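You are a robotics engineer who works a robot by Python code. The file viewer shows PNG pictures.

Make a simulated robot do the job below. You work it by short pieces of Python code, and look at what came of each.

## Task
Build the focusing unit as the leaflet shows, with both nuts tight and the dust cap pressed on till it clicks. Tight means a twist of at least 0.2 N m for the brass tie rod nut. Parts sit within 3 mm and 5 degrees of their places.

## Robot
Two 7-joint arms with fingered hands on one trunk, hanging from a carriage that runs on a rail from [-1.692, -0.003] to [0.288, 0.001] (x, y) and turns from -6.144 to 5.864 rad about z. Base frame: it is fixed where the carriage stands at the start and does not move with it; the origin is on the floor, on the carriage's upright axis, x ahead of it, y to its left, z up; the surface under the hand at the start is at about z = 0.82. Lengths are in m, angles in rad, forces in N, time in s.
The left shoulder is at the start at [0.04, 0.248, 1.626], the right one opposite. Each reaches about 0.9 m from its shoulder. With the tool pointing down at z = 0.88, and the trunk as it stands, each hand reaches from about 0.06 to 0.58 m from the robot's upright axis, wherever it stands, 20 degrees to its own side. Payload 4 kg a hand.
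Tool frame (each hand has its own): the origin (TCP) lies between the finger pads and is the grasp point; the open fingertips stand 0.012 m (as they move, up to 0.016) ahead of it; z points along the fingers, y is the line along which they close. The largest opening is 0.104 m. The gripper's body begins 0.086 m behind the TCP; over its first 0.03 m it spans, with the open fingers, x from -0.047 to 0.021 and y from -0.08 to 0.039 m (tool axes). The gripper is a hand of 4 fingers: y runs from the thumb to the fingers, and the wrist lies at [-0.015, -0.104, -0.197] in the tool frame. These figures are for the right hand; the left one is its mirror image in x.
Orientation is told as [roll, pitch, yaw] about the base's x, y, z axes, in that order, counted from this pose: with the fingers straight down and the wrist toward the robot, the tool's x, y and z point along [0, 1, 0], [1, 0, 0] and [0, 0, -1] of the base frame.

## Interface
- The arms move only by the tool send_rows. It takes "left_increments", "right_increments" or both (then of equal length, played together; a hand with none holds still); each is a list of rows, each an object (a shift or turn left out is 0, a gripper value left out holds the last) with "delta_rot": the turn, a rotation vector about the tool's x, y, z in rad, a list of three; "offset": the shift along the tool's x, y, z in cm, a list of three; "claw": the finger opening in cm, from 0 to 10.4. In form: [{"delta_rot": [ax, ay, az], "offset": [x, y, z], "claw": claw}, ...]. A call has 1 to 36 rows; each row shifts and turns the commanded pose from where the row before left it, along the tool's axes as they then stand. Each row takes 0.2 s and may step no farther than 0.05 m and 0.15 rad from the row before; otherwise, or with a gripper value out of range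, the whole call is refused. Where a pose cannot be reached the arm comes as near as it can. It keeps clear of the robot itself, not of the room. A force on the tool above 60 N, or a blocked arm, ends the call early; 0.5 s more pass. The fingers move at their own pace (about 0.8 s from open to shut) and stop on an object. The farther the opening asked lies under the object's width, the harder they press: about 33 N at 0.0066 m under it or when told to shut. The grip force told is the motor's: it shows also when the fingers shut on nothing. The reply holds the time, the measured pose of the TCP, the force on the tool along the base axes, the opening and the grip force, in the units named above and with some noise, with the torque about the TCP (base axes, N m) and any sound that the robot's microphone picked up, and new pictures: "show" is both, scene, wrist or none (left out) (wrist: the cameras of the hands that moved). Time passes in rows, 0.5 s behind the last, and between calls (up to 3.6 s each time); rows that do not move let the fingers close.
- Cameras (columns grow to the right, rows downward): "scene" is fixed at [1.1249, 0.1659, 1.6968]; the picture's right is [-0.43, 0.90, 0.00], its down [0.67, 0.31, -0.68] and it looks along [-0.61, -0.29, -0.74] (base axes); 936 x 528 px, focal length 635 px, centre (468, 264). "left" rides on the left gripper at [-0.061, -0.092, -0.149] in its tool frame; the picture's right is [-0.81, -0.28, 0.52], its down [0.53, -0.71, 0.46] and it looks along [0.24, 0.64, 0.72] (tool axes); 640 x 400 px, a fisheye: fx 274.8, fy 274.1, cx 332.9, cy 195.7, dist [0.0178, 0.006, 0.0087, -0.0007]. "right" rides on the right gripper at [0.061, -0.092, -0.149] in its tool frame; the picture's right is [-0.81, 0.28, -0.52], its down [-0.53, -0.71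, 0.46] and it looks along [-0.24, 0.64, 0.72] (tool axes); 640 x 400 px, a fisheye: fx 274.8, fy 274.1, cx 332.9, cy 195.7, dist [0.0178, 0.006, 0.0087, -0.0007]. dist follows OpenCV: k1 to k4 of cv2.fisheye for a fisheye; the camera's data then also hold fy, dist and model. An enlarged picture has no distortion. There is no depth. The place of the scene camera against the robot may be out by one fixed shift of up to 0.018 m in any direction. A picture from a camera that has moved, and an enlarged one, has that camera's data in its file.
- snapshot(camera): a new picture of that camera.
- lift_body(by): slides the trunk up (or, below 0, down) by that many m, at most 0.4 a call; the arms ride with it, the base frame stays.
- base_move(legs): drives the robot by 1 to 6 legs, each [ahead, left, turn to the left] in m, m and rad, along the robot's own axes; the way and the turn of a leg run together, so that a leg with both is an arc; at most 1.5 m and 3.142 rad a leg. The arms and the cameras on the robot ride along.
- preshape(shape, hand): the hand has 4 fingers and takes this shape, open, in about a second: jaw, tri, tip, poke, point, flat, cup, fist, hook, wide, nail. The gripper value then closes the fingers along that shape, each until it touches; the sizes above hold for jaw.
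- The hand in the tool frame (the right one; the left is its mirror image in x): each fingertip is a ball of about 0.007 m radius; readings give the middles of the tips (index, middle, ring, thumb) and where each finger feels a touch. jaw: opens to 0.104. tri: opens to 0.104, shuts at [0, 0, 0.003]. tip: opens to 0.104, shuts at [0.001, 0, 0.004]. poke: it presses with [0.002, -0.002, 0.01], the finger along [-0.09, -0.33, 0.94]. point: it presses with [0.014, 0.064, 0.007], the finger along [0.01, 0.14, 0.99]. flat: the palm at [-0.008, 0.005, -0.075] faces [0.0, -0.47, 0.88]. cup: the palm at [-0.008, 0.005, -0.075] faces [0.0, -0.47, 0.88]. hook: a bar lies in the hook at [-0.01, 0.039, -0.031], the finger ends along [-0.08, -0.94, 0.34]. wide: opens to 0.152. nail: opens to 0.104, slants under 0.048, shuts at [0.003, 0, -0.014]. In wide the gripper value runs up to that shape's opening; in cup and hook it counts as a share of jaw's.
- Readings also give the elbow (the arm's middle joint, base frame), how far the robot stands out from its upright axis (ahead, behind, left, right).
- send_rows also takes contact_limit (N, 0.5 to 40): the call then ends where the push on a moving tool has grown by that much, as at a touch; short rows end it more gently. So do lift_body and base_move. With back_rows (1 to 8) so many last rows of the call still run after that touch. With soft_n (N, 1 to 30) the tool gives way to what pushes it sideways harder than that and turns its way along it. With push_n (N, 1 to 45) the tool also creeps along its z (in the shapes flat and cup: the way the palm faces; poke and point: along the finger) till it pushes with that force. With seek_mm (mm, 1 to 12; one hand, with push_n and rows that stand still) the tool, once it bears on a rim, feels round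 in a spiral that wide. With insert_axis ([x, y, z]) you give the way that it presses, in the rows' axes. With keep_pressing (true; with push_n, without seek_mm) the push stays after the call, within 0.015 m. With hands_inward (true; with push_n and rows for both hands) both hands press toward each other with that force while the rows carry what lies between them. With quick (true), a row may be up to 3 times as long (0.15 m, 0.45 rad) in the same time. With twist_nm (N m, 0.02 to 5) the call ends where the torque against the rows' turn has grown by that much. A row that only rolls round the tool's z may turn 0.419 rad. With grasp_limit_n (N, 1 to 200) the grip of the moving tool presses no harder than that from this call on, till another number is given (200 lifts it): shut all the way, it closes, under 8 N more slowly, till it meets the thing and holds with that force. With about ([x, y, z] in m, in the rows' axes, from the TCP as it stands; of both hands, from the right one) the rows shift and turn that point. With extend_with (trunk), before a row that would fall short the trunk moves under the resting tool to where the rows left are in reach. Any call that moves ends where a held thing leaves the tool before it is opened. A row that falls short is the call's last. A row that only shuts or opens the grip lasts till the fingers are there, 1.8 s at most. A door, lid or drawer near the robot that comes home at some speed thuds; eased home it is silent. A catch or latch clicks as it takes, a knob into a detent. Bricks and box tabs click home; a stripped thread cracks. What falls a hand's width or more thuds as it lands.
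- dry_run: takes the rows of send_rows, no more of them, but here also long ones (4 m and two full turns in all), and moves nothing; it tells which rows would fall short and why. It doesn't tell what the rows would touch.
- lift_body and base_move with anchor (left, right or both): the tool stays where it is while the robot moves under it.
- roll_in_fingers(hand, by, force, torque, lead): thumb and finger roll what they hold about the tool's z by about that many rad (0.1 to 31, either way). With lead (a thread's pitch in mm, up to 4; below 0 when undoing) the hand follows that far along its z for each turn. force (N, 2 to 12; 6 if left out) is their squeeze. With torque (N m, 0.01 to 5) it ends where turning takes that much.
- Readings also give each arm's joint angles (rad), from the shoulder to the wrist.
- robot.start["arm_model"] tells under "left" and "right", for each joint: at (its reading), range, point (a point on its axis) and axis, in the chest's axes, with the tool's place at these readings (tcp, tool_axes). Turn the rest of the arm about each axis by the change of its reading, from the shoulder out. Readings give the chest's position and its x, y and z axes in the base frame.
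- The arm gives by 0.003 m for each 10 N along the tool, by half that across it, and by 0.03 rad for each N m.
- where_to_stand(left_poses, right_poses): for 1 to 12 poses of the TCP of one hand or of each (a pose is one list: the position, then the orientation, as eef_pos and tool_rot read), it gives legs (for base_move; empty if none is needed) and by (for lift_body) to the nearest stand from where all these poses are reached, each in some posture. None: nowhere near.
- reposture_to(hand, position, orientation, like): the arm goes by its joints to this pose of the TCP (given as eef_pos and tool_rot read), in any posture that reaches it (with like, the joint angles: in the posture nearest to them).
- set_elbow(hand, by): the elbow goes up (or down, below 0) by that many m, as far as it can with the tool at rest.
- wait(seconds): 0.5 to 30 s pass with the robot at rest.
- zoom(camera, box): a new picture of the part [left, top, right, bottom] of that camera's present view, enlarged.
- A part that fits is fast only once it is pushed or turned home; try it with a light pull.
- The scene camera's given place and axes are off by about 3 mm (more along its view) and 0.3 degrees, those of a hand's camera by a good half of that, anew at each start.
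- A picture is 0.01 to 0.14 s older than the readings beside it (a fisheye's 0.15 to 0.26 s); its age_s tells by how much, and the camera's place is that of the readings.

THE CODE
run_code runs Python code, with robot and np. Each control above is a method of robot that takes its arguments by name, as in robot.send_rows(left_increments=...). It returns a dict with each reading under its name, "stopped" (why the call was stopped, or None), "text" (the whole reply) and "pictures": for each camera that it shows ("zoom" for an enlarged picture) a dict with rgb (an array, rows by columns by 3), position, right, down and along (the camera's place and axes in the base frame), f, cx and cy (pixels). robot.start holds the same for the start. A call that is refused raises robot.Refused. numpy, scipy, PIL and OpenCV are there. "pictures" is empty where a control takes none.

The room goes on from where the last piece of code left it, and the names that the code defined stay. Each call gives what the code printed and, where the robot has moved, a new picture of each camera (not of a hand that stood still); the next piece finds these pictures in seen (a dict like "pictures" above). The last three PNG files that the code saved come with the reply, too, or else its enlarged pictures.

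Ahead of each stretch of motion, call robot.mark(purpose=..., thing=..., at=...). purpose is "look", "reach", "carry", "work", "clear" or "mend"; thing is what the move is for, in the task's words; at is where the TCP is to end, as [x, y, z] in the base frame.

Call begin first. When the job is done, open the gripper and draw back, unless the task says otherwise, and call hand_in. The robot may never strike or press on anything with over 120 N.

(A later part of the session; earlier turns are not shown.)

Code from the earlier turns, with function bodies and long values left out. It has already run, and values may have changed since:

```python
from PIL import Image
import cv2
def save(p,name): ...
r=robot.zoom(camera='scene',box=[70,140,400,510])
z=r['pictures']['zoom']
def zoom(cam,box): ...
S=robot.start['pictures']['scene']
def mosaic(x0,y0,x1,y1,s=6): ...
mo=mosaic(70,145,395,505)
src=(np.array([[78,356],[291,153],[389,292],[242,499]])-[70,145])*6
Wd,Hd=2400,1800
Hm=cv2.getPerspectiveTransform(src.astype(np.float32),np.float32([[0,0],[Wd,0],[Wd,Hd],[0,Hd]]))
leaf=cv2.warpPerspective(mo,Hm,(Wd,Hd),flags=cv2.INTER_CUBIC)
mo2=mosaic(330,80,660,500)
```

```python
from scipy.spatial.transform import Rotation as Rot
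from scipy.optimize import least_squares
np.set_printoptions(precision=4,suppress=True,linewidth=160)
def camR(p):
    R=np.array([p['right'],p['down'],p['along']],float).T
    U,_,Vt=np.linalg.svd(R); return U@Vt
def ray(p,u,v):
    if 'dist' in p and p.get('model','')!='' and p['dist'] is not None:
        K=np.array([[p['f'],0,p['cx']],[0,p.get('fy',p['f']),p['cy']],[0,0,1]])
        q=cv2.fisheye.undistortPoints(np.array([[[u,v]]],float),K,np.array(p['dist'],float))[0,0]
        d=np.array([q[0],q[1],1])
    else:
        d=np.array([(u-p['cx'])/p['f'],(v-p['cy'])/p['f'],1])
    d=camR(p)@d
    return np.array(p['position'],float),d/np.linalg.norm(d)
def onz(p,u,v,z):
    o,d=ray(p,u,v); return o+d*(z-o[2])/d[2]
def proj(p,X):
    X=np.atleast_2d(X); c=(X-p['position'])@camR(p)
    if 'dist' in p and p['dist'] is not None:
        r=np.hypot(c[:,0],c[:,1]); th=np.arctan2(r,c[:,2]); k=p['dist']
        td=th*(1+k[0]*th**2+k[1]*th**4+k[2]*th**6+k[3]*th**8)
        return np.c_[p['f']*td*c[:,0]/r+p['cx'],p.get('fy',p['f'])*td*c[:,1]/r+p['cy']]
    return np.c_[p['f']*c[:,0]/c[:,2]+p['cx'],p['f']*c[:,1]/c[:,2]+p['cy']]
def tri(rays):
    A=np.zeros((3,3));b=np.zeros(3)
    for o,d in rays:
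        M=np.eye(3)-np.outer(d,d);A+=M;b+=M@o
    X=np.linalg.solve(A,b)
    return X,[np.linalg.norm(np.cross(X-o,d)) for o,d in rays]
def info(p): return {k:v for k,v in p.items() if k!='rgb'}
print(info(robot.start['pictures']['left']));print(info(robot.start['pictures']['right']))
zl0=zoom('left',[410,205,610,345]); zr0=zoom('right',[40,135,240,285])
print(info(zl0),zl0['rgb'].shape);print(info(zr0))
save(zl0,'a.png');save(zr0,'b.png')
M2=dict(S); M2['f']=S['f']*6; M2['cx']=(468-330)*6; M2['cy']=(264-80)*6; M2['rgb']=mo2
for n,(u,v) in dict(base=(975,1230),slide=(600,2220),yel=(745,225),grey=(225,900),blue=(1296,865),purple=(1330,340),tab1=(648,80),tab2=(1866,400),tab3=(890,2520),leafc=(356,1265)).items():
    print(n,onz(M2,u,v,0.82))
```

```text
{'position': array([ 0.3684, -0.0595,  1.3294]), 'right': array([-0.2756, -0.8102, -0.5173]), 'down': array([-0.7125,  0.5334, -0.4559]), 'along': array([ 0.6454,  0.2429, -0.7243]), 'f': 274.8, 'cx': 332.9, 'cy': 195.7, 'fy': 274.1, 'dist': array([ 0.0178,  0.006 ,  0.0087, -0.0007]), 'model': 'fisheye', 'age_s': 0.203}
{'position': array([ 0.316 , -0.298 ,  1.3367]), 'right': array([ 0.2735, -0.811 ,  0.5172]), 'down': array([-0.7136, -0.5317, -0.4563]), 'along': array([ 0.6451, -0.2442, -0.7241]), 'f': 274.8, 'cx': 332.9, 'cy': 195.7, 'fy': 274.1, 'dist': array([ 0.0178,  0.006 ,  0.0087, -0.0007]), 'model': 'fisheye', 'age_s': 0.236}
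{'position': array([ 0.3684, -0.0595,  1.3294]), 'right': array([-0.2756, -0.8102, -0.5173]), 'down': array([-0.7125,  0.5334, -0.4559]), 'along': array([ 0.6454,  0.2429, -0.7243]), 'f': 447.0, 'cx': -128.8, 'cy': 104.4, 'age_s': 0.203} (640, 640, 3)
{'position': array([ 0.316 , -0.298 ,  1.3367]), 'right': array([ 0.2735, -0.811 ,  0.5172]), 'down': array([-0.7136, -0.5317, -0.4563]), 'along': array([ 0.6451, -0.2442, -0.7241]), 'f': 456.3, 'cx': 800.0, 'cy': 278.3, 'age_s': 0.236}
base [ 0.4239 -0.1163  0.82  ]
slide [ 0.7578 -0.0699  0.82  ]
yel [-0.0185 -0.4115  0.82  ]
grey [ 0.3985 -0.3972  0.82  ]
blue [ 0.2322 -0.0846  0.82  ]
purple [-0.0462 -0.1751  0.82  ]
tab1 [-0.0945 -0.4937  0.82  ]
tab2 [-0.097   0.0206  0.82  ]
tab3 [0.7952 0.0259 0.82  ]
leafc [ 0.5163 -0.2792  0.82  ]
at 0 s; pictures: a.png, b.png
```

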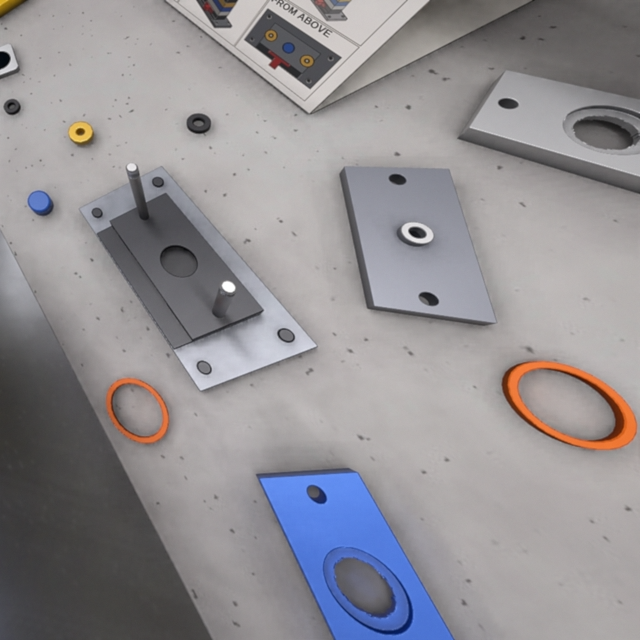

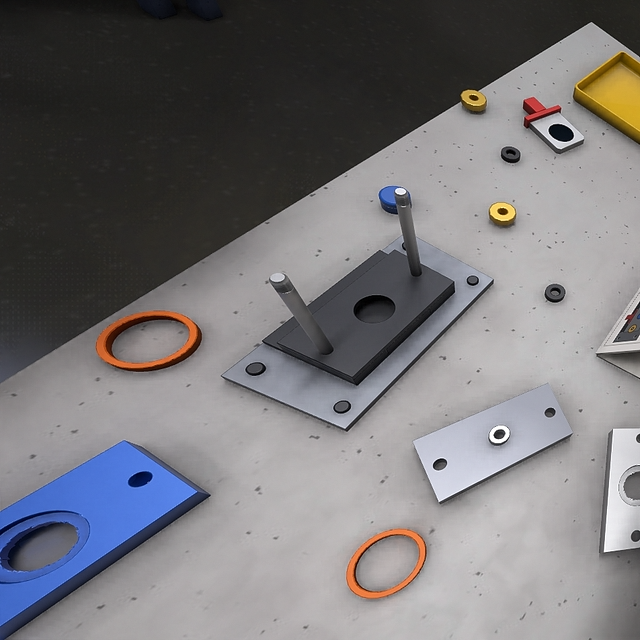

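```python
def zat(cam,X,half,P=None):
    # zoom on world point X; half = half-size in px of the plain picture
    if P is None: P=robot.snapshot(camera=cam)['pictures'][cam]
    u,v=proj(P,np.array(X,float))[0]
    H,W=P['rgb'].shape[:2]
    hw=half*(936/528 if cam=='scene' else 1)
    u=np.clip(u,hw,W-hw);v=np.clip(v,half,H-half)
    return zoom(cam,[u-hw,v-half,u+hw,v+half])
for i in range(4):
    r=robot.snapshot(camera='left'); p=r['pictures']['left']; print(p['position'],p['along'])
print(r.keys()); print(r['text'])
zl1=zat('left',[0.43,-0.11,0.86],55); zr1=zat('right',[0.43,-0.11,0.87],50)
print(info(zl1),info(zr1))
def up(p,s): return cv2.resize(p['rgb'],None,fx=s,fy=s,interpolation=cv2.INTER_CUBIC)
Image.fromarray(np.hstack([zl1['rgb'],zr1['rgb']])).save('a.png')
```

```text
[ 0.3684 -0.0595  1.3294] [ 0.6454  0.2429 -0.7243]
[ 0.3684 -0.0595  1.3294] [ 0.6454  0.2429 -0.7243]
[ 0.3684 -0.0595  1.3294] [ 0.6454  0.2429 -0.7243]
[ 0.3684 -0.0595  1.3294] [ 0.6454  0.2429 -0.7243]
dict_keys(['stopped', 'text', 'taken', 'pictures'])
taken
{'position': array([ 0.3684, -0.0595,  1.3294]), 'right': array([-0.2756, -0.8102, -0.5173]), 'down': array([-0.7125,  0.5334, -0.4559]), 'along': array([ 0.6454,  0.2429, -0.7243]), 'f': 885.6, 'cx': -390.0, 'cy': -76.2, 'age_s': 0.203} {'position': array([ 0.316 , -0.298 ,  1.3367]), 'right': array([ 0.2735, -0.811 ,  0.5172]), 'down': array([-0.7136, -0.5317, -0.4563]), 'along': array([ 0.6451, -0.2442, -0.7241]), 'f': 863.1, 'cx': 1238.6, 'cy': 230.2, 'age_s': 0.236}
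at 0 s; pictures: a.png
```

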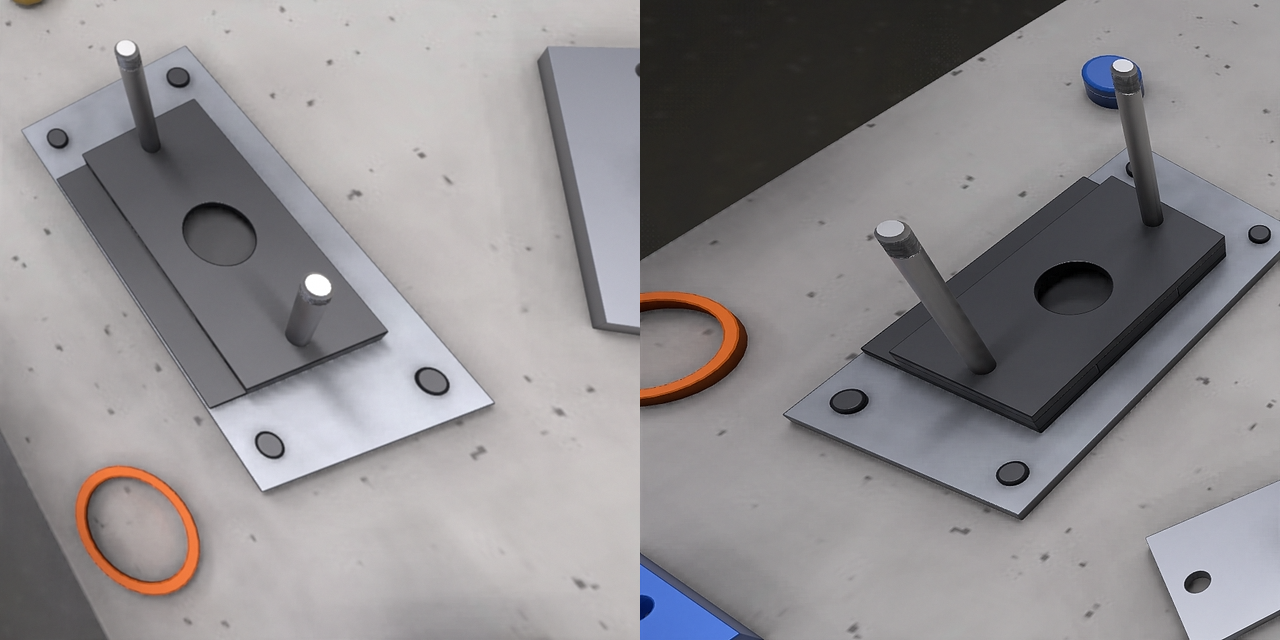

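```python
obs={
'rodA':[(M2,1050,819),(zl1,318,285),(zr1,250,228)],
'rodB':[(M2,920,1028),(zl1,126,48),(zr1,483,66)],
's1':[(M2,970,1080),(zl1,433,380),(zr1,373,472)],
's2':[(M2,1163,1145),(zl1,270,444),(zr1,208,400)],
's3':[(M2,770,1412),(zl1,178,76),(zr1,620,233)],
's4':[(M2,974,1489),(zl1,57,138)],
'c1':[(M2,950,1049),(zl1,494,404),(zr1,382,516)],
'c2':[(M2,1216,1138),(zl1,262,490),(zr1,143,415)],
'c3':[(M2,712,1437),(zl1,186,46)],
'c4':[(M2,998,1544),(zl1,22,130)],
'h1':[(M2,961,1086),(zl1,387,333),(zr1,393,416)],
'h2':[(M2,1131,1136),(zl1,248,389),(zr1,250,353)],
'h3':[(M2,811,1328),(zl1,194,99),(zr1,585,235)],
'h4':[(M2,988,1391),(zl1,83,155),(zr1,471,176)],
'hole':[(M2,975,1229),(zl1,219.5,233.5),(zr1,433.5,288)],
'cov1':[(M2,485,1068),(zl0,398,179),(zr0,550,412)],
'cov2':[(M2,731,964),(zl0,428,298),(zr0,440,464)],
'boss':[(M2,609,993),(zl0,416,232),(zr0,499,434)],
'blue1':[(M2,1223,939),(zl0,317,493),(zr0,140,479)],
'grey1':[(M2,213,1003),(zl0,508,103)],
'nut1':[(M2,732,1668),(zl0,80,130),(zr0,502,211)],
'w1':[(M2,509,1435),(zl0,198,122),(zr0,555,291)],
'w2':[(M2,759,1984),(zl0,12,106),(zr0,511,153)],
'nut2':[(M2,964,2197),(zr0,473,98)],
}
def which(p):
    if p is M2: return 0
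    return 1 if (p is zl0 or p is zl1) else 2
def corr(p,c):
    # c: 3 shifts (camera axes), 3 turns (camera axes)
    R=camR(p); q=dict(p)
    q['position']=np.array(p['position'])+R@c[:3]
    R2=R@Rot.from_rotvec(c[3:]).as_matrix()
    q['right'],q['down'],q['along']=R2.T
    return q
names=list(obs)
X0=np.array([tri([ray(*o) for o in obs[n]])[0] for n in names])
def res(x):
    C=x[:18].reshape(3,6);X=x[18:].reshape(-1,3);r=[]
    for n,Xi in zip(names,X):
        for p,u,v in obs[n]:
            r+=list((proj(corr(p,C[which(p)]),Xi)[0]-[u,v])/0.7)
    r+=list(C[0,:3]/0.010)+list(C[0,3:]/0.005)
    for k in (1,2): r+=list(C[k,:3]/0.0015)+list(C[k,3:]/0.003)
    return np.array(r)
sol=least_squares(res,np.r_[np.zeros(18),X0.ravel()])
C=sol.x[:18].reshape(3,6);XX=dict(zip(names,sol.x[18:].reshape(-1,3)))
print(C,np.sqrt(np.mean(sol.fun**2)))
for n in names: print(n,XX[n])
print('rod spacing',np.linalg.norm(XX['rodA']-XX['rodB']),np.linalg.norm(XX['cov1']-XX['cov2']))
for a,b in [('h1','h2'),('h1','h3'),('c1','c2'),('c1','c3')]: print(a,b,np.linalg.norm(XX[a]-XX[b]))
```

```text
[[-0.0046 -0.0026  0.0033 -0.0015  0.0019  0.0025]
 [ 0.0001 -0.0007  0.0019 -0.0012  0.0007 -0.0022]
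 [ 0.      0.0006 -0.0019  0.0017 -0.002   0.0007]] 0.6873335423921482
rodA [ 0.4055 -0.1095  0.9786]
rodB [ 0.4932 -0.1094  0.9785]
s1 [ 0.3775 -0.1414  0.8314]
s2 [ 0.3774 -0.0773  0.8315]
s3 [ 0.5212 -0.1411  0.8316]
s4 [ 0.5212 -0.0771  0.8313]
c1 [ 0.3647 -0.1542  0.8269]
c2 [ 0.3647 -0.0646  0.8278]
c3 [ 0.5336 -0.1536  0.8277]
c4 [ 0.5336 -0.0644  0.8281]
h1 [ 0.396  -0.1367  0.849 ]
h2 [ 0.3955 -0.0818  0.8515]
h3 [ 0.503  -0.1367  0.8518]
h4 [ 0.5025 -0.0816  0.8519]
hole [ 0.449  -0.1092  0.8519]
cov1 [ 0.4405 -0.2776  0.836 ]
cov2 [ 0.3678 -0.2286  0.836 ]
boss [ 0.4043 -0.2527  0.8462]
blue1 [ 0.2953 -0.0901  0.8404]
grey1 [ 0.4556 -0.3657  0.8403]
nut1 [ 0.6057 -0.1117  0.8337]
w1 [ 0.5564 -0.2074  0.8257]
w2 [ 0.6844 -0.0656  0.8249]
nut2 [0.7191 0.0068 0.8323]
rod spacing 0.0877283058085047 0.08773376594745948
h1 h2 0.054955873601417474
h1 h3 0.1070138972459397
c1 c2 0.08957022098325605
c1 c3 0.16890864307289669
at 0 s; pictures: none, as the robot has not moved
```

```python
import time
from scipy.ndimage import map_coordinates, gaussian_filter
CAL={'scene':C[0].copy(),'left':C[1].copy(),'right':C[2].copy()}
def cal(p,cam):
    q=corr(p,CAL[cam]); q['cam']=cam; q['raw']=p; return q
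def smooth(p):
    if '_g' not in p: p['_g']=gaussian_filter(p['rgb'].astype(np.float32),(1,1,0))
    return p['_g']
def samp(img,uv):
    return np.stack([map_coordinates(img[...,c],[uv[...,1]-0.5,uv[...,0]-0.5],order=1,mode='nearest') for c in range(3)],-1)
def circ(c,r,a0=0,a1=2*np.pi,n=60,R=np.eye(3)):
    a=np.linspace(a0,a1,n,endpoint=False)+(a1-a0)/n/2
    P=np.array(c)+r*np.c_[np.cos(a),np.sin(a),0*a]@R.T
    T=np.c_[-np.sin(a),np.cos(a),0*a]@R.T
    return P,T
def seg(a,b,n=20,m=0.08):
    a=np.array(a,float);b=np.array(b,float);t=np.linspace(m,1-m,n)[:,None]
    return a+(b-a)*t,np.tile((b-a)/np.linalg.norm(b-a),(n,1))
def cat(L): return np.vstack([l[0] for l in L]),np.vstack([l[1] for l in L])
def find_edges(p,P,T,w,thr=2.0):
    uv=proj(p,P); t=proj(p,P+T*1e-4)-uv; t/=np.linalg.norm(t,axis=1)[:,None]+1e-12
    n=np.c_[-t[:,1],t[:,0]]
    s=np.arange(-w-1,w+1.01,0.5)
    I=samp(smooth(p),uv[:,None,:]+s[None,:,None]*n[:,None,:])
    g=np.linalg.norm(I[:,2:]-I[:,:-2],axis=2); ss=s[1:-1]
    gw=g*np.exp(-0.5*(ss/(w*1.0))**2)
    i=np.clip(gw.argmax(1),1,len(ss)-2);k=np.arange(len(i))
    a,b,c=g[k,i-1],g[k,i],g[k,i+1]
    d=np.clip(0.5*(a-c)/(a-2*b+c-1e-9),-1,1)
    H,W=p['rgb'].shape[:2]
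    ok=(b>thr)&(b>=a)&(b>=c)&(uv[:,0]>3)&(uv[:,0]<W-3)&(uv[:,1]>3)&(uv[:,1]<H-3)
    return uv+(ss[i]+0.5*d)[:,None]*n,n,ok
def fit(model,x0,views,ws=(8,5,3,2),prior=None,fs=0.7):
    x=np.array(x0,float);x0=x.copy()
    for w in ws:
        E=[find_edges(p,*model(x,p),w) for p in views]
        def f(y):
            r=[(((proj(p,model(y,p)[0])-e)*n).sum(1))[ok] for p,(e,n,ok) in zip(views,E)]
            if prior is not None: r.append((y-x0)/np.array(prior))
            return np.concatenate(r)
        s=least_squares(f,x,loss='cauchy',f_scale=max(fs,w/4),x_scale=1e-3);x=s.x
    return x,np.median(np.abs(s.fun)),np.mean(np.abs(s.fun)<1)
def draw(p,P,col=(0,255,0),img=None):
    img=p['rgb'].copy() if img is None else img
    for u,v in proj(p,P):
        if np.isfinite(u) and abs(u)<1e5 and abs(v)<1e5: cv2.circle(img,(int((u-0.5)*8),int((v-0.5)*8)),7,col,-1,cv2.LINE_AA,3)
    return img
def crop(p,img,P,m=20,size=None):
    uv=proj(p,P);a=np.maximum(uv.min(0)-m,0).astype(int);b=(uv.max(0)+m).astype(int)
    c=img[a[1]:b[1],a[0]:b[0]]
    if size: 
        s=size/max(c.shape[:2]);c=cv2.resize(c,None,fx=s,fy=s,interpolation=cv2.INTER_CUBIC)
        o=np.zeros((size,size,3),np.uint8);o[:c.shape[0],:c.shape[1]]=c[:size,:size];c=o
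    return c
def facing(p,c):
    d=p['position']-np.array(c);return np.arctan2(d[1],d[0])
def Rz(a): return Rot.from_euler('z',a).as_matrix()
def box_edges(p,c,R,L,W,H,n=20):
    # c: middle of top face
    cs=[np.array(c)+R@np.array([sx*L/2,sy*W/2,0]) for sx,sy in [(1,1),(-1,1),(-1,-1),(1,-1)]]
    out=[seg(cs[i],cs[(i+1)%4],n) for i in range(4)]
    return out,cs
SM=cal(M2,'scene')
ZT=0.8195
def mk_plate(c0,th0,seat=True):
    R0=Rz(th0)
    vis=[i for i,nv in enumerate([(0,1,0),(-1,0,0),(0,-1,0),(1,0,0)]) if (SM['position']-c0)@(R0@nv)>0.12]
    def m(x,p):
        c=np.array([x[0],x[1],ZT+x[5]]);R=Rz(x[2]);out,cs=box_edges(p,c,R,x[3],x[4],x[5])
        dz=np.array([0,0,-x[5]])
        for i in vis: out.append(seg(cs[i]+dz,cs[(i+1)%4]+dz))
        for s in (1,-1): out.append(circ(c+R@[s*x[6],0,0],x[7],n=24))
        if seat: out.append(circ(c,x[8],n=30))
        return cat(out)
    return m
PL={};tiles=[]
for n,(h1,h2,H) in dict(grey=((213,1003),(237,811),.021),blue=((1223,939),(1367,788),.021),yellow=((780,286),(713,161),.021),black=((936,392),(1018,262),.021),cover=((485,1068),(731,964),.017)).items():
    a=onz(SM,*h1,ZT+H);b=onz(SM,*h2,ZT+H);c=(a+b)/2;th=np.arctan2(*(a-b)[[1,0]])
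    m=mk_plate(c,th,n!='cover')
    x,e,f=fit(m,[c[0],c[1],th,.107,.055,H,.044,.0045,.017],[SM],ws=(6,4,3,2),prior=[1,1,1,1,1,1,1,1,1])
    PL[n]=x;print(n,x[:2],np.degrees(x[2]).round(2),(x[3:]*1000).round(2),round(e,2),round(f,2))
    P=m(x,SM)[0];tiles.append(crop(SM,draw(SM,P),P,size=330))
Image.fromarray(np.hstack(tiles)).save('a.png')
```

```text
grey [ 0.4174 -0.3841] 26.36 [107.56  55.46  21.52  43.8    4.49  18.44] 0.21 0.99
blue [ 0.2532 -0.081 ] -11.56 [107.59  55.49  21.32  43.88   4.51  18.44] 0.06 1.0
yellow [ 0.0081 -0.3984] 43.19 [107.81  55.47  21.27  43.76   4.43  18.33] 0.09 1.0
black [ 0.0312 -0.2903] 3.23 [107.77  55.57  21.12  43.83   4.45  18.4 ] 0.08 1.0
cover [ 0.4051 -0.2523] -33.74 [107.62  55.77  17.44  43.88   4.43  17.  ] 0.08 1.0
at 0 s; pictures: a.png
```

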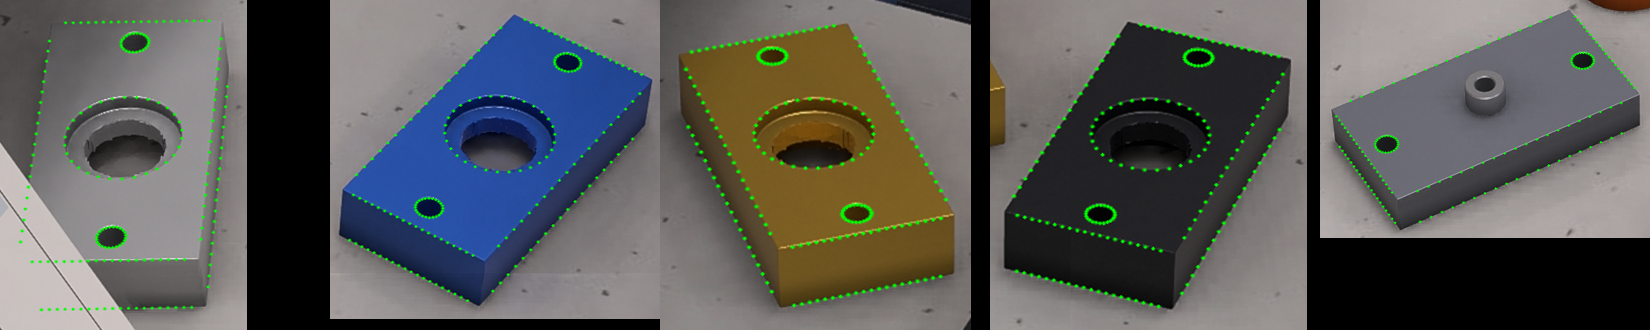

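```python
def cyl_edges(p,c,ro,h,ri=None,R=np.eye(3),n=40):
    # c: middle of the top face
    d=R.T@(p['position']-np.array(c));a=np.arctan2(d[1],d[0])
    out=[circ(c,ro,n=n,R=R),circ(np.array(c)-h*R[:,2],ro,a-1.3,a+1.3,n=n//2,R=R)]
    if ri: out.append(circ(c,ri,n=n,R=R))
    return out
def mk_cyl(inner=True,z0=None):
    def m(x,p):
        return cat(cyl_edges(p,[x[0],x[1],(ZT if z0 is None else z0)+x[3]],x[2],x[3],x[4] if inner else None))
    return m
RP={};tiles=[]
for n,(u,v,ro,h,ri) in dict(r1=(388,563,.022,.007,.018),r2=(1111,558,.022,.007,.018),r3=(787,838,.022,.007,.018),r4=(1369,1203,.022,.007,.018),green=(792,608,.017,.014,.0135),purple=(1331,336,.017,.014,.0135),red=(1501,657,.017,.014,.0135),w1=(509,1435,.0095,.007,.0045),w2=(759,1984,.0095,.007,.0045),cap=(1066,1633,.0115,.017,0)).items():
    c=onz(SM,u,v,ZT+h);m=mk_cyl(ri>0)
    x,e,f=fit(m,[c[0],c[1],ro,h,ri],[SM],ws=(5,4,3,2),prior=[.01,.01,.002,.002,.002])
    RP[n]=x;print(n,x[:2],(x[2:]*1000).round(2),round(e,2),round(f,2))
    P=m(x,SM)[0];tiles.append(crop(SM,draw(SM,P),P,size=260))
Image.fromarray(np.vstack([np.hstack(tiles[:5]),np.hstack(tiles[5:])])).save('a.png')
c=mo2[2040:2380,420:800];c2=mo2[1060:1480,780:1220]
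Image.fromarray(np.hstack([cv2.resize(c,(938,840),interpolation=cv2.INTER_CUBIC),cv2.resize((255*(c2/255.)**0.5).astype(np.uint8),(880,840),interpolation=cv2.INTER_CUBIC)])).save('b.png')
```

```text
r1 [ 0.2321 -0.4316] [22.39  7.89 18.45] 0.08 1.0
r2 [ 0.1195 -0.1996] [22.42  7.86 18.5 ] 0.11 0.99
r3 [ 0.2998 -0.2417] [22.41  7.87 18.48] 0.1 1.0
r4 [ 0.3687 -0.0132] [22.43  7.82 18.5 ] 0.09 1.0
green [ 0.1986 -0.2881] [17.84 12.88 13.87] 0.1 1.0
purple [-0.0319 -0.1714] [17.86 12.93 13.85] 0.12 0.97
red [ 0.116  -0.0557] [17.88 11.98 13.46] 0.18 0.85
w1 [ 0.5568 -0.2074] [9.92 6.62 4.42] 0.14 0.99
w2 [ 0.685  -0.0651] [9.92 6.6  4.42] 0.12 0.99
cap [ 0.5584 -0.0336] [11.84 16.01  0.  ] 0.1 1.0
at 0 s; pictures: a.png, b.png
```

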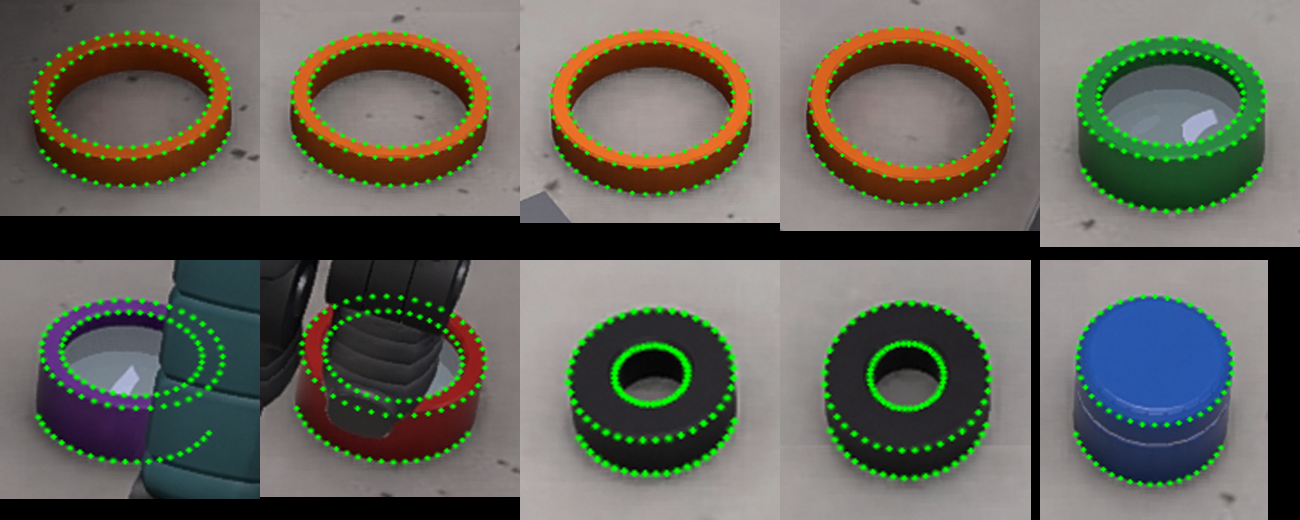

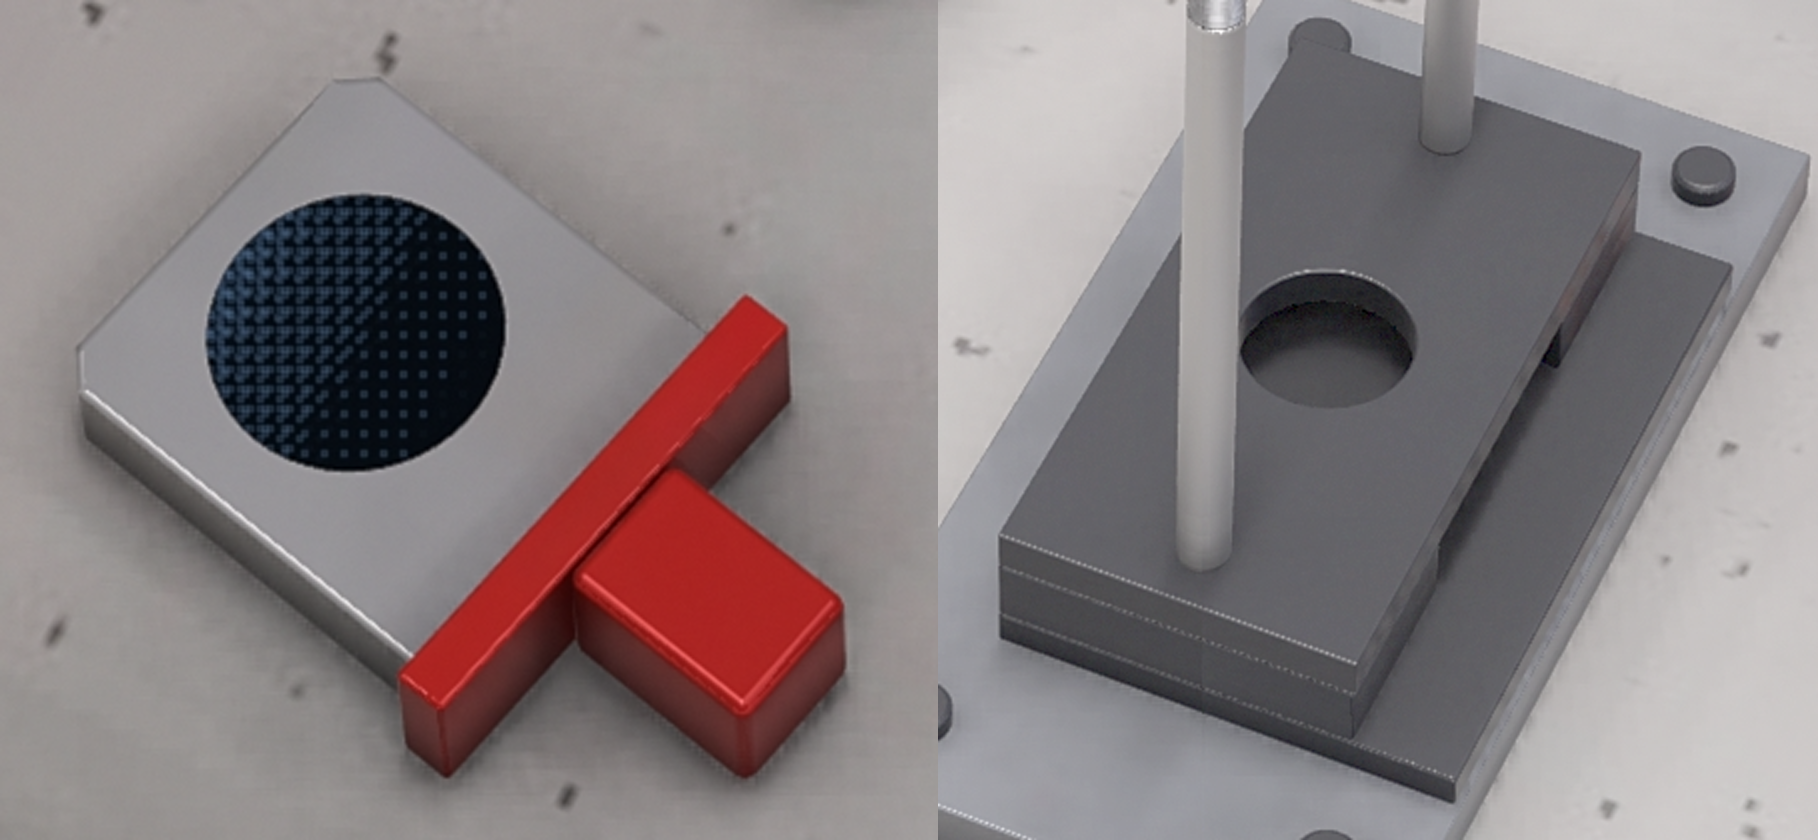

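```python
def sl(u,v): return 420+u/2.468,2040+v/2.468
def hs(u,v): return 780+(u-938)/2,1060+v/2
def height(top,bot,z0):
    b=onz(SM,*bot,z0);o,d=ray(SM,*top);t=np.dot(b[:2]-o[:2],d[:2])/np.dot(d[:2],d[:2]);return b,(o+t*d)[2]-z0
print('flange',height(sl(443,708),sl(447,778),ZT),height(sl(788,327),sl(790,398),ZT))
print('handle',height(sl(746,711),sl(747,780),ZT),height(sl(845,602),sl(846,668),ZT))
print('body',height(sl(85,389),sl(87,438),ZT))
def slide_edges(c,R,d):
    # frame: origin at the bottom middle of the flange's inner face, y toward the handle
    bw,bl,bh,fw,ft,fh,hw,hl,hh=d
    def s(a,b,n=12): return seg(c+R@np.array(a),c+R@np.array(b),n)
    return [s([bw/2,-bl+.003,bh],[bw/2,0,bh]),s([-bw/2,-bl+.003,bh],[-bw/2,-.004,bh]),s([-bw/2+.003,-bl,bh],[bw/2-.003,-bl,bh]),s([bw/2,-bl+.003,0],[bw/2,0,0]),
      s([-fw/2,0,fh],[fw/2,0,fh]),s([-fw/2,ft,fh],[fw/2,ft,fh]),s([fw/2,0,fh],[fw/2,ft,fh],4),s([-fw/2,0,fh],[-fw/2,ft,fh],4),s([fw/2,ft,0],[hw/2,ft,0]),s([-fw/2,ft,0],[-hw/2-.005,ft,0]),s([fw/2,0,0],[fw/2,ft,0],4),
      s([hw/2,ft,hh],[hw/2,ft+hl,hh]),s([-hw/2,ft,hh],[-hw/2,ft+hl,hh]),s([-hw/2,ft+hl,hh],[hw/2,ft+hl,hh]),s([hw/2,ft,0],[hw/2,ft+hl,0]),s([-hw/2,ft+hl,0],[hw/2,ft+hl,0])]
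a=onz(SM,*sl(745,295),ZT+.014);b=onz(SM,*sl(399,677),ZT+.014);c=(a+b)/2;th=np.arctan2(*(b-a)[[1,0]]);print(c,np.degrees(th),np.linalg.norm(a-b))
m=lambda x,p:cat(slide_edges(np.array([x[0],x[1],ZT]),Rz(x[2]),x[3:]))
x,e,f=fit(m,[c[0],c[1],th,.040,.044,.009,.05,.005,.014,.016,.02,.014],[SM],ws=(10,8,6,4,3,2),prior=[1]*12);SL=x
print(x[:2],np.degrees(x[2]),x[3:]*1000,e,f)
P=m(x,SM)[0];t1=crop(SM,draw(SM,P),P,size=600)
def base_edges(x,p):
    c=np.array([x[0],x[1],x[2]]);R=Rz(x[3]);L,W=.1076,.0555
    out,cs=box_edges(p,c,R,L,W,0)
    out.append(circ(c,x[4]))
    for s in (1,-1):
        b=c+R@[s*.04385,0,0];d=p['position']-b;n=np.cross(d,[0,0,1]);n/=np.linalg.norm(n)
        for k in (1,-1): out.append(seg(b+k*n*x[5]+[0,0,.005],b+k*n*x[5]+[0,0,.11],30))
    return cat(out)
views=[SM,cal(zl1,'left'),cal(zr1,'right')]
x,e,f=fit(base_edges,[.4492,-.1093,.8519,0,.013,.004],views,ws=(5,4,3,2));print(x,e,f);BS=x
P=base_edges(x,SM)[0];t2=crop(SM,draw(SM,P),P,size=600)
Image.fromarray(np.hstack([t1,t2])).save('a.png')
def ony(p,u,v,y):
    o,d=ray(p,u,v);return o+d*(y-o[1])/d[1]
def onx(p,u,v,x):
    o,d=ray(p,u,v);return o+d*(x-o[0])/d[0]
for q in [(1356,663),(1355,693),(1353,738),(1455,780),(1455,802),(1001,535),(1001,568),(1001,622),(1001,638)]: print(q,onx(SM,*hs(*q),BS[0]+.0538))
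for q in [(1558,367),(1560,322),(1440,543),(1438,578)]: print(q,ony(SM,*hs(*q),BS[1]+.02775))
```

```text
flange (array([ 0.7875, -0.0579,  0.8195]), np.float64(0.015413185847296229)) (array([ 0.7377, -0.0451,  0.8195]), np.float64(0.01514634340384624))
handle (array([ 0.7753, -0.0314,  0.8195]), np.float64(0.015255211621526432)) (array([ 0.7609, -0.0276,  0.8195]), np.float64(0.014455726908338407))
body (array([ 0.7713, -0.1067,  0.8195]), np.float64(0.010304682548331168))
[ 0.7609 -0.057   0.8335] -14.167141589168017 0.0514866719710907
[ 0.7616 -0.0568] -14.410241444133984 [43.801  43.7752 10.3867 50.8798  5.642  15.6393 14.4737 17.3451 17.0446] 0.09494818491387635 0.9924812030075187
[ 0.4492 -0.1093  0.8516  0.001   0.0132  0.0039] 0.30522751865442294 0.939935064935065
(1356, 663) [ 0.503  -0.0812  0.8525]
(1355, 693) [ 0.503  -0.0811  0.8457]
(1353, 738) [ 0.503  -0.0811  0.8354]
(1455, 780) [ 0.503  -0.0653  0.8344]
(1455, 802) [ 0.503  -0.0651  0.8294]
(1001, 535) [ 0.503  -0.1364  0.8522]
(1001, 568) [ 0.503  -0.1364  0.8447]
(1001, 622) [ 0.503  -0.1365  0.8323]
(1001, 638) [ 0.503  -0.1365  0.8286]
(1558, 367) [ 0.4257 -0.0815  0.8343]
(1560, 322) [ 0.4263 -0.0815  0.8452]
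(1440, 543) [ 0.4713 -0.0815  0.8437]
(1438, 578) [ 0.4712 -0.0815  0.8356]
at 0 s; pictures: a.png
```

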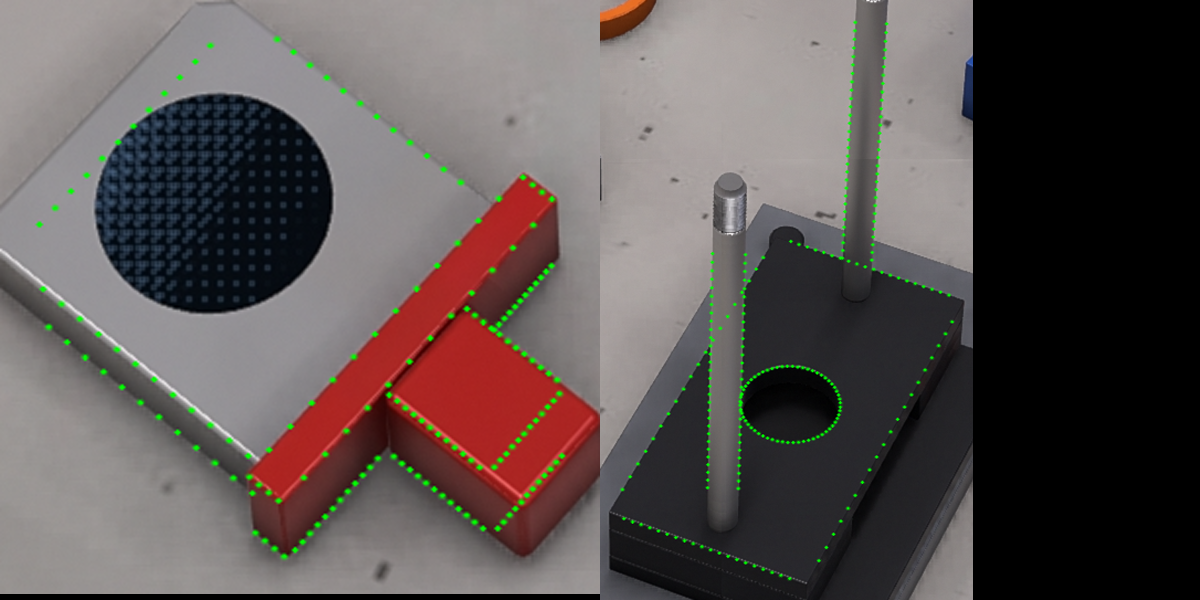

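```python
x,e,f=fit(m,[.7616,-.0568,np.radians(-14.4),.0438,.0505,.0104,.0509,.0056,.0156,.0147,.0235,.0156],[SM],ws=(5,4,3,2),prior=[1]*12);SL=x
print(x[:2],np.degrees(x[2]),x[3:]*1000,e,f)
AM=robot.start['arm_model']
R0=np.array([[0,1,0],[1,0,0],[0,0,-1]],float).T
def Rof(rpy): return Rot.from_euler('xyz',rpy).as_matrix()@R0
def rpyof(R): return Rot.from_matrix(R@R0.T).as_euler('xyz')
def rod(ax,a):
    K=np.array([[0,-ax[2],ax[1]],[ax[2],0,-ax[0]],[-ax[1],ax[0],0]]);return np.eye(3)+np.sin(a)*K+(1-np.cos(a))*K@K
def fk(h,q):
    M=AM[h];R=np.eye(3);t=np.zeros(3);pts=[];axs=[]
    for i in range(7):
        p=np.array(M['point'][i]);ax=np.array(M['axis'][i]);ax=ax/np.linalg.norm(ax)
        pts.append(R@p+t);axs.append(R@ax)
        Ri=rod(ax,q[i]-M['at'][i]);t=R@(p-Ri@p)+t;R=R@Ri
    return R@np.array(M['tcp'])+t,R@R0,np.array(pts),np.array(axs)
def ik(h,p,R,stand,q0=None,wq=0.004):
    cx,hd,zs=stand;B=Rz(hd);o=np.array([cx,0,zs]);pl=B.T@(np.array(p)-o);Rl=B.T@R
    rg=np.array(AM[h]['range']);q0=np.array(AM[h]['at'] if q0 is None else q0);mid=rg.mean(1);hw=(rg[:,1]-rg[:,0])/2
    def f(q):
        t,Rt,_,_=fk(h,q);return np.r_[t-pl,0.2*Rot.from_matrix(Rt@Rl.T).as_rotvec(),wq*((q-mid)/hw)**3,wq*.2*(q-q0)]
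    s=least_squares(f,np.clip(q0,rg[:,0]+.06,rg[:,1]-.06),bounds=(rg[:,0]+.05,rg[:,1]-.05),xtol=1e-4,ftol=1e-5)
    return s.x,np.linalg.norm(s.fun[:6]),(B@fk(h,s.x)[2][3]+o),np.min(np.minimum(s.x-rg[:,0],rg[:,1]-s.x))
d=np.radians
T={'slide':([.767,-.036,.83],-14.4),'slot':([.449,-.06,.845],0),'grey':([.417,-.384,.835],-63.6),'blue':([.253,-.081,.835],-101.6),'yellow':([.008,-.398,.835],-46.8),'black':([.031,-.29,.835],-86.8),'cover':([.405,-.252,.83],-123.7),
'base':([.449,-.109,.87],-90),'basehi':([.449,-.109,1.05],-90),'purple':([-.032,-.171,.83],-110),'r1':([.232,-.432,.83],-90),'nut2':([.72,.007,.83],-30),'w1':([.557,-.207,.83],-60),'r4':([.369,-.013,.83],-90),'red':([.116,-.056,.83],-110)}
for stand in [(0.0,d(-90),1.48),(0.1,d(-90),1.48),(0.08,d(-90),1.42),(0.15,d(-100),1.48),(0.1,d(-75),1.45)]:
    print(stand)
    for n,(p,y) in T.items():
        q,e,el,mg=ik('left',p,Rof([0,0,d(y)]),stand,q0=[0,.3,0,1.2,0,0,0]);print('  %-7s e%.4f'%(n,e),q.round(2),el.round(2),round(mg,2))
```

```text
[ 0.7616 -0.0569] -14.401168986720366 [43.7689 48.6783 10.4147 50.8596  5.6576 15.5698 14.4558 23.5603 17.0934] 0.08398308830091791 1.0
(0.0, np.float64(-1.5707963267948966), 1.48)
  slide   e0.0000 [-0.38  0.27  1.16  1.02  0.52 -0.52 -0.04] [0.36 0.06 1.19] 0.67
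  slot    e0.0001 [-0.96  0.01  0.26  1.88 -0.55 -0.92  1.77] [0.26 0.21 1.27] 0.19
  grey    e0.0000 [-0.35  0.37  0.01  1.54 -0.06 -0.65  0.72] [0.37 0.03 1.19] 0.77
  blue    e0.0000 [-0.42  1.04 -1.22  1.86 -1.07 -0.83  1.96] [0.51 0.03 1.3 ] 0.65
  yellow  e0.0001 [ 0.17 -0.05 -0.96  1.13 -0.54 -1.4   1.84] [ 0.21 -0.11  1.16] 0.35
  black   e0.0000 [-0.22  0.25 -0.9   1.6  -0.67 -0.99  1.27] [0.3  0.01 1.16] 0.65
  cover   e0.0000 [-0.59  0.33  0.31  1.56  1.22 -0.82 -1.36] [0.36 0.11 1.21] 0.56
  base    e0.0000 [-0.32  1.42 -1.31  1.81  1.94  0.78 -0.55] [ 0.56 -0.02  1.4 ] 0.71
  basehi  e0.0001 [-0.2   1.99 -1.53  2.35  1.9   0.87 -0.47] [ 0.56 -0.06  1.58] 0.17
  purple  e0.0000 [-0.3   0.3  -1.11  1.63 -0.77 -0.87  1.15] [0.32 0.04 1.17] 0.7
  r1      e0.0000 [-0.13  0.39 -0.43  1.5  -0.07 -0.65  0.63] [ 0.36 -0.03  1.17] 0.79
  nut2    e0.0000 [-0.45  0.15  1.28  1.11  0.96 -0.61 -0.71] [0.33 0.09 1.19] 0.55
  w1      e0.0000 [-0.63  0.19  0.56  1.53  0.67 -0.47 -0.23] [0.33 0.12 1.21] 0.52
  r4      e0.0000 [-0.46  1.17 -1.35  1.71  1.89  0.97 -0.66] [0.54 0.02 1.34] 0.69
  red     e0.0000 [-0.42  0.74 -1.26  1.81 -1.03 -0.87  1.61] [0.45 0.06 1.24] 0.7
(0.1, np.float64(-1.5707963267948966), 1.48)
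  slide   e0.0000 [-0.57  0.03  0.98  1.4   0.31 -0.51  0.34] [0.38 0.12 1.2 ] 0.43
  slot    e0.0001 [-0.99  0.19 -0.13  1.92 -0.69 -1.19  2.15] [0.4  0.21 1.28] 0.16
  grey    e0.0000 [-0.32  0.37 -0.24  1.62 -0.31 -0.8   1.05] [0.46 0.03 1.18] 0.77
  blue    e0.0000 [-0.43  0.81 -1.21  1.85 -0.99 -0.91  1.71] [0.56 0.05 1.25] 0.66
  yellow  e0.0003 [ 0.42 -0.33 -1.26  0.66 -0.29 -1.38  2.07] [ 0.22 -0.17  1.21] 0.07
  black   e0.0000 [-0.05  0.05 -1.1   1.37 -0.69 -1.12  1.41] [ 0.34 -0.04  1.15] 0.45
  cover   e0.0000 [-0.4   1.01 -0.68  1.72  0.07 -0.16  0.56] [0.61 0.01 1.3 ] 0.76
  base    e0.0001 [-0.4   1.29 -1.22  1.95 -1.   -0.87  2.23] [ 0.65 -0.    1.37] 0.56
  basehi  e0.0167 [-0.22  1.8  -1.54  2.46 -1.11 -1.02  2.37] [ 0.67 -0.05  1.52] 0.05
  purple  e0.0000 [-0.18  0.05 -1.25  1.37 -0.79 -0.97  1.23] [0.33 0.01 1.16] 0.45
  r1      e0.0000 [-0.03  0.29 -0.64  1.46 -0.28 -0.77  0.87] [ 0.42 -0.05  1.16] 0.69
  nut2    e0.0000 [-0.72 -0.05  0.96  1.44  0.87 -0.42 -0.32] [0.36 0.16 1.22] 0.36
  w1      e0.0000 [-0.76  0.15  0.33  1.72  0.14 -0.42  0.37] [0.41 0.16 1.23] 0.39
  r4      e0.0001 [-0.48  1.   -1.32  1.78 -1.16 -1.04  2.21] [0.6  0.05 1.3 ] 0.67
  red     e0.0000 [-0.42  0.48 -1.27  1.69 -1.01 -0.93  1.45] [0.47 0.07 1.2 ] 0.73
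(0.08, np.float64(-1.5707963267948966), 1.42)
  slide   e0.0000 [-0.55 -0.01  1.12  1.57  0.37 -0.7   0.21] [0.35 0.12 1.14] 0.4
  slot    e0.0004 [-1.1  -0.19  0.14  2.14 -0.72 -1.    1.73] [0.27 0.23 1.25] 0.05
  grey    e0.0000 [-0.4   0.4  -0.14  1.83 -0.19 -0.91  0.91] [0.45 0.05 1.13] 0.68
  blue    e0.0000 [-0.42  0.98 -1.27  2.09 -0.94 -1.01  1.69] [0.58 0.04 1.23] 0.43
  yellow  e0.0001 [ 0.29 -0.18 -1.1   1.11 -0.44 -1.58  1.88] [ 0.24 -0.14  1.12] 0.22
  black   e0.0000 [-0.14  0.11 -1.02  1.65 -0.67 -1.21  1.23] [ 0.34 -0.01  1.1 ] 0.52
  cover   e0.0001 [-0.42  1.25 -0.71  1.91 -0.27 -0.2   1.07] [ 0.63 -0.01  1.3 ] 0.6
  base    e0.0001 [-0.32  1.5  -1.34  2.14 -1.   -0.93  2.3 ] [ 0.65 -0.03  1.37] 0.37
  basehi  e0.0439 [-0.25  2.02 -1.59  2.46 -1.44 -1.01  2.72] [ 0.63 -0.07  1.53] 0.05
  purple  e0.0000 [-0.25  0.14 -1.21  1.66 -0.75 -1.07  1.07] [0.35 0.03 1.1 ] 0.54
  r1      e0.0000 [-0.1   0.36 -0.56  1.7  -0.18 -0.9   0.76] [ 0.43 -0.04  1.11] 0.76
  nut2    e0.0000 [-0.68 -0.11  1.14  1.62  0.82 -0.64 -0.35] [0.32 0.15 1.16] 0.29
  w1      e0.0000 [-0.8   0.08  0.48  1.91  0.33 -0.57  0.13] [0.37 0.17 1.18] 0.35
  r4      e0.0000 [-0.47  1.18 -1.4   2.   -1.14 -1.12  2.21] [0.62 0.02 1.28] 0.51
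  red     e0.0000 [-0.44  0.61 -1.31  1.95 -0.96 -1.04  1.37] [0.49 0.07 1.16] 0.57
(0.15, np.float64(-1.7453292519943295), 1.48)
  slide   e0.0001 [-0.75 -0.13  0.98  1.48  0.28 -0.42  0.54] [0.41 0.13 1.23] 0.27
  slot    e0.0001 [-1.03  0.2  -0.26  1.91 -0.71 -1.31  2.41] [0.49 0.16 1.29] 0.12
  grey    e0.0000 [-0.45  0.36 -0.22  1.71 -0.43 -0.87  1.26] [0.51 0.   1.19] 0.7
  blue    e0.0000 [-0.47  0.66 -1.22  1.8  -1.02 -1.07  1.77] [0.58 0.   1.23] 0.68
  yellow  e0.0007 [ 0.52 -0.35 -1.37  0.55 -0.07 -1.4   2.22] [ 0.22 -0.21  1.23] 0.05
  black   e0.0000 [-0.01 -0.01 -1.1   1.3  -0.68 -1.21  1.55] [ 0.36 -0.09  1.16] 0.4
  cover   e0.0001 [-0.51  1.01 -0.72  1.8  -0.71 -0.32  1.43] [ 0.66 -0.06  1.3 ] 0.64
  base    e0.0001 [-0.47  1.17 -1.28  1.96 -0.99 -1.09  2.27] [ 0.68 -0.07  1.34] 0.55
  basehi  e0.0761 [-1.1  -0.35  0.74  2.46  0.98 -1.17 -0.74] [0.34 0.2  1.32] 0.05
  purple  e0.0001 [-0.1  -0.06 -1.27  1.25 -0.78 -1.07  1.4 ] [ 0.34 -0.05  1.16] 0.34
  r1      e0.0000 [-0.11  0.3  -0.6   1.52 -0.4  -0.85  1.06] [ 0.47 -0.09  1.16] 0.7
  nut2    e0.0001 [-0.95 -0.15  0.83  1.49  0.91 -0.21 -0.13] [0.41 0.17 1.27] 0.2
  w1      e0.0001 [-0.91  0.03  0.33  1.79 -0.18 -0.36  0.74] [0.45 0.15 1.26] 0.24
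  r4      e0.0000 [-0.56  0.82 -1.32  1.73 -1.14 -1.2   2.23] [ 0.62 -0.    1.27] 0.6
  red     e0.0000 [-0.42  0.32 -1.27  1.59 -1.05 -1.06  1.54] [0.48 0.03 1.19] 0.72
(0.1, np.float64(-1.3089969389957472), 1.45)
  slide   e0.0000 [-0.49  0.16  0.71  1.53  0.14 -0.67  0.49] [0.39 0.17 1.16] 0.56
  slot    e0.0001 [-0.85  0.29 -0.24  2.01 -0.67 -1.28  1.93] [0.38 0.26 1.22] 0.3
  grey    e0.0000 [-0.08  0.34 -0.47  1.57 -0.23 -0.88  0.89] [0.44 0.05 1.14] 0.74
  blue    e0.0000 [-0.38  0.85 -1.16  1.98 -0.79 -0.76  1.33] [0.55 0.16 1.23] 0.53
  yellow  e0.0191 [ 0.48 -0.35 -1.57  0.8  -0.1  -1.38  2.02] [ 0.25 -0.14  1.19] 0.05
  black   e0.0000 [-0.01 -0.01 -1.22  1.38 -0.63 -1.1   1.22] [0.32 0.01 1.13] 0.39
  cover   e0.0000 [-0.03  0.96 -0.91  1.74  0.75 -0.34 -0.19] [0.6  0.08 1.24] 0.78
  base    e0.0000 [-0.33  1.32 -1.04  2.06 -0.75 -0.63  1.8 ] [0.64 0.12 1.34] 0.45
  basehi  e0.0393 [ 0.08  1.86 -1.41  2.46 -0.97 -0.54  2.2 ] [0.66 0.11 1.51] 0.05
  purple  e0.0000 [-0.2   0.04 -1.31  1.45 -0.71 -0.92  0.96] [0.32 0.08 1.13] 0.44
  r1      e0.0000 [ 0.17  0.21 -0.87  1.38 -0.17 -0.82  0.75] [ 0.41 -0.03  1.14] 0.61
  nut2    e0.0000 [-0.65  0.08  0.76  1.61  0.56 -0.55 -0.06] [0.35 0.21 1.18] 0.48
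  w1      e0.0000 [-0.59  0.36  0.07  1.78  0.08 -0.59  0.46] [0.43 0.19 1.18] 0.56
  r4      e0.0000 [-0.4   1.13 -1.26  1.96 -1.06 -0.83  1.93] [0.61 0.15 1.29] 0.56
  red     e0.0000 [-0.39  0.54 -1.28  1.83 -0.87 -0.84  1.12] [0.46 0.16 1.18] 0.68
at 0 s; pictures: none, as the robot has not moved
```

```python
T['slot']=([.449,-.06,.845],0);T['slothi']=([.449,-.0,.87],0);T['nuthi']=([.493,-.109,1.0],-60)
out=[]
t0=time.time()
for cx in (-0.06,0.0,0.06):
  for hd in (-95,-85,-75):
    for zs in (1.48,1.53,1.58):
        st=(cx,d(hd),zs);w=[]
        for n in ['slide','slothi','yellow','basehi','r1','cover','purple']:
            p,y=T[n];q,e,el,mg=ik('left',p,Rof([0,0,d(y)]),st,q0=[-.3,.5,-.3,1.5,0,-.7,.8]);w.append(mg if e<.001 else -e)
        out.append((min(w),cx,hd,zs,np.round(w,2)))
for o in sorted(out,key=lambda o:-o[0])[:10]: print(o[1:])
print(time.time()-t0)
print(robot.where_to_stand(left_poses=[list(T[n][0])+[0,0,float(d(T[n][1]))] for n in ['slide','slot','yellow','basehi','base','r1','cover','purple','grey','nut2']]))
Image.fromarray(mosaic(400,0,720,150,s=4)).save('a.png')
```

```text
(-0.06, -75, 1.48, array([0.62, 0.28, 0.35, 0.31, 0.84, 0.92, 0.82]))
(0.0, -85, 1.53, array([0.68, 0.17, 0.23, 0.29, 0.79, 1.12, 0.64]))
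(0.0, -75, 1.48, array([0.8 , 0.42, 0.2 , 0.16, 0.76, 0.89, 0.68]))
(0.0, -85, 1.48, array([0.72, 0.14, 0.32, 0.16, 0.87, 0.97, 0.71]))
(0.06, -95, 1.48, array([0.5 , 0.12, 0.28, 0.06, 0.88, 0.53, 0.58]))
(0.0, -95, 1.53, array([0.54, 0.05, 0.36, 0.32, 0.88, 0.74, 0.67]))
(-0.06, -85, 1.48, array([0.63, 0.05, 0.44, 0.3 , 0.96, 1.09, 0.79]))
(0.0, -95, 1.48, array([0.66, 0.05, 0.4 , 0.19, 0.96, 0.57, 0.74]))
(0.06, -95, 1.53, array([0.58, 0.05, 0.18, 0.2 , 0.8 , 0.68, 0.52]))
(0.0, -75, 1.53, array([ 0.68,  0.27, -0.  ,  0.29,  0.68,  1.21,  0.61]))
15.718698024749756
{'stopped': None, 'text': 'legs: [[-0.0767, -0.0001, 0.0], [0.0, 0.0, -1.047]]\nby: -0.4', 'legs': [[-0.0767, -0.0001, 0.0], [0.0, 0.0, -1.047]], 'by': -0.4, 'pictures': {}}
at 0 s; pictures: scene, a.png
```

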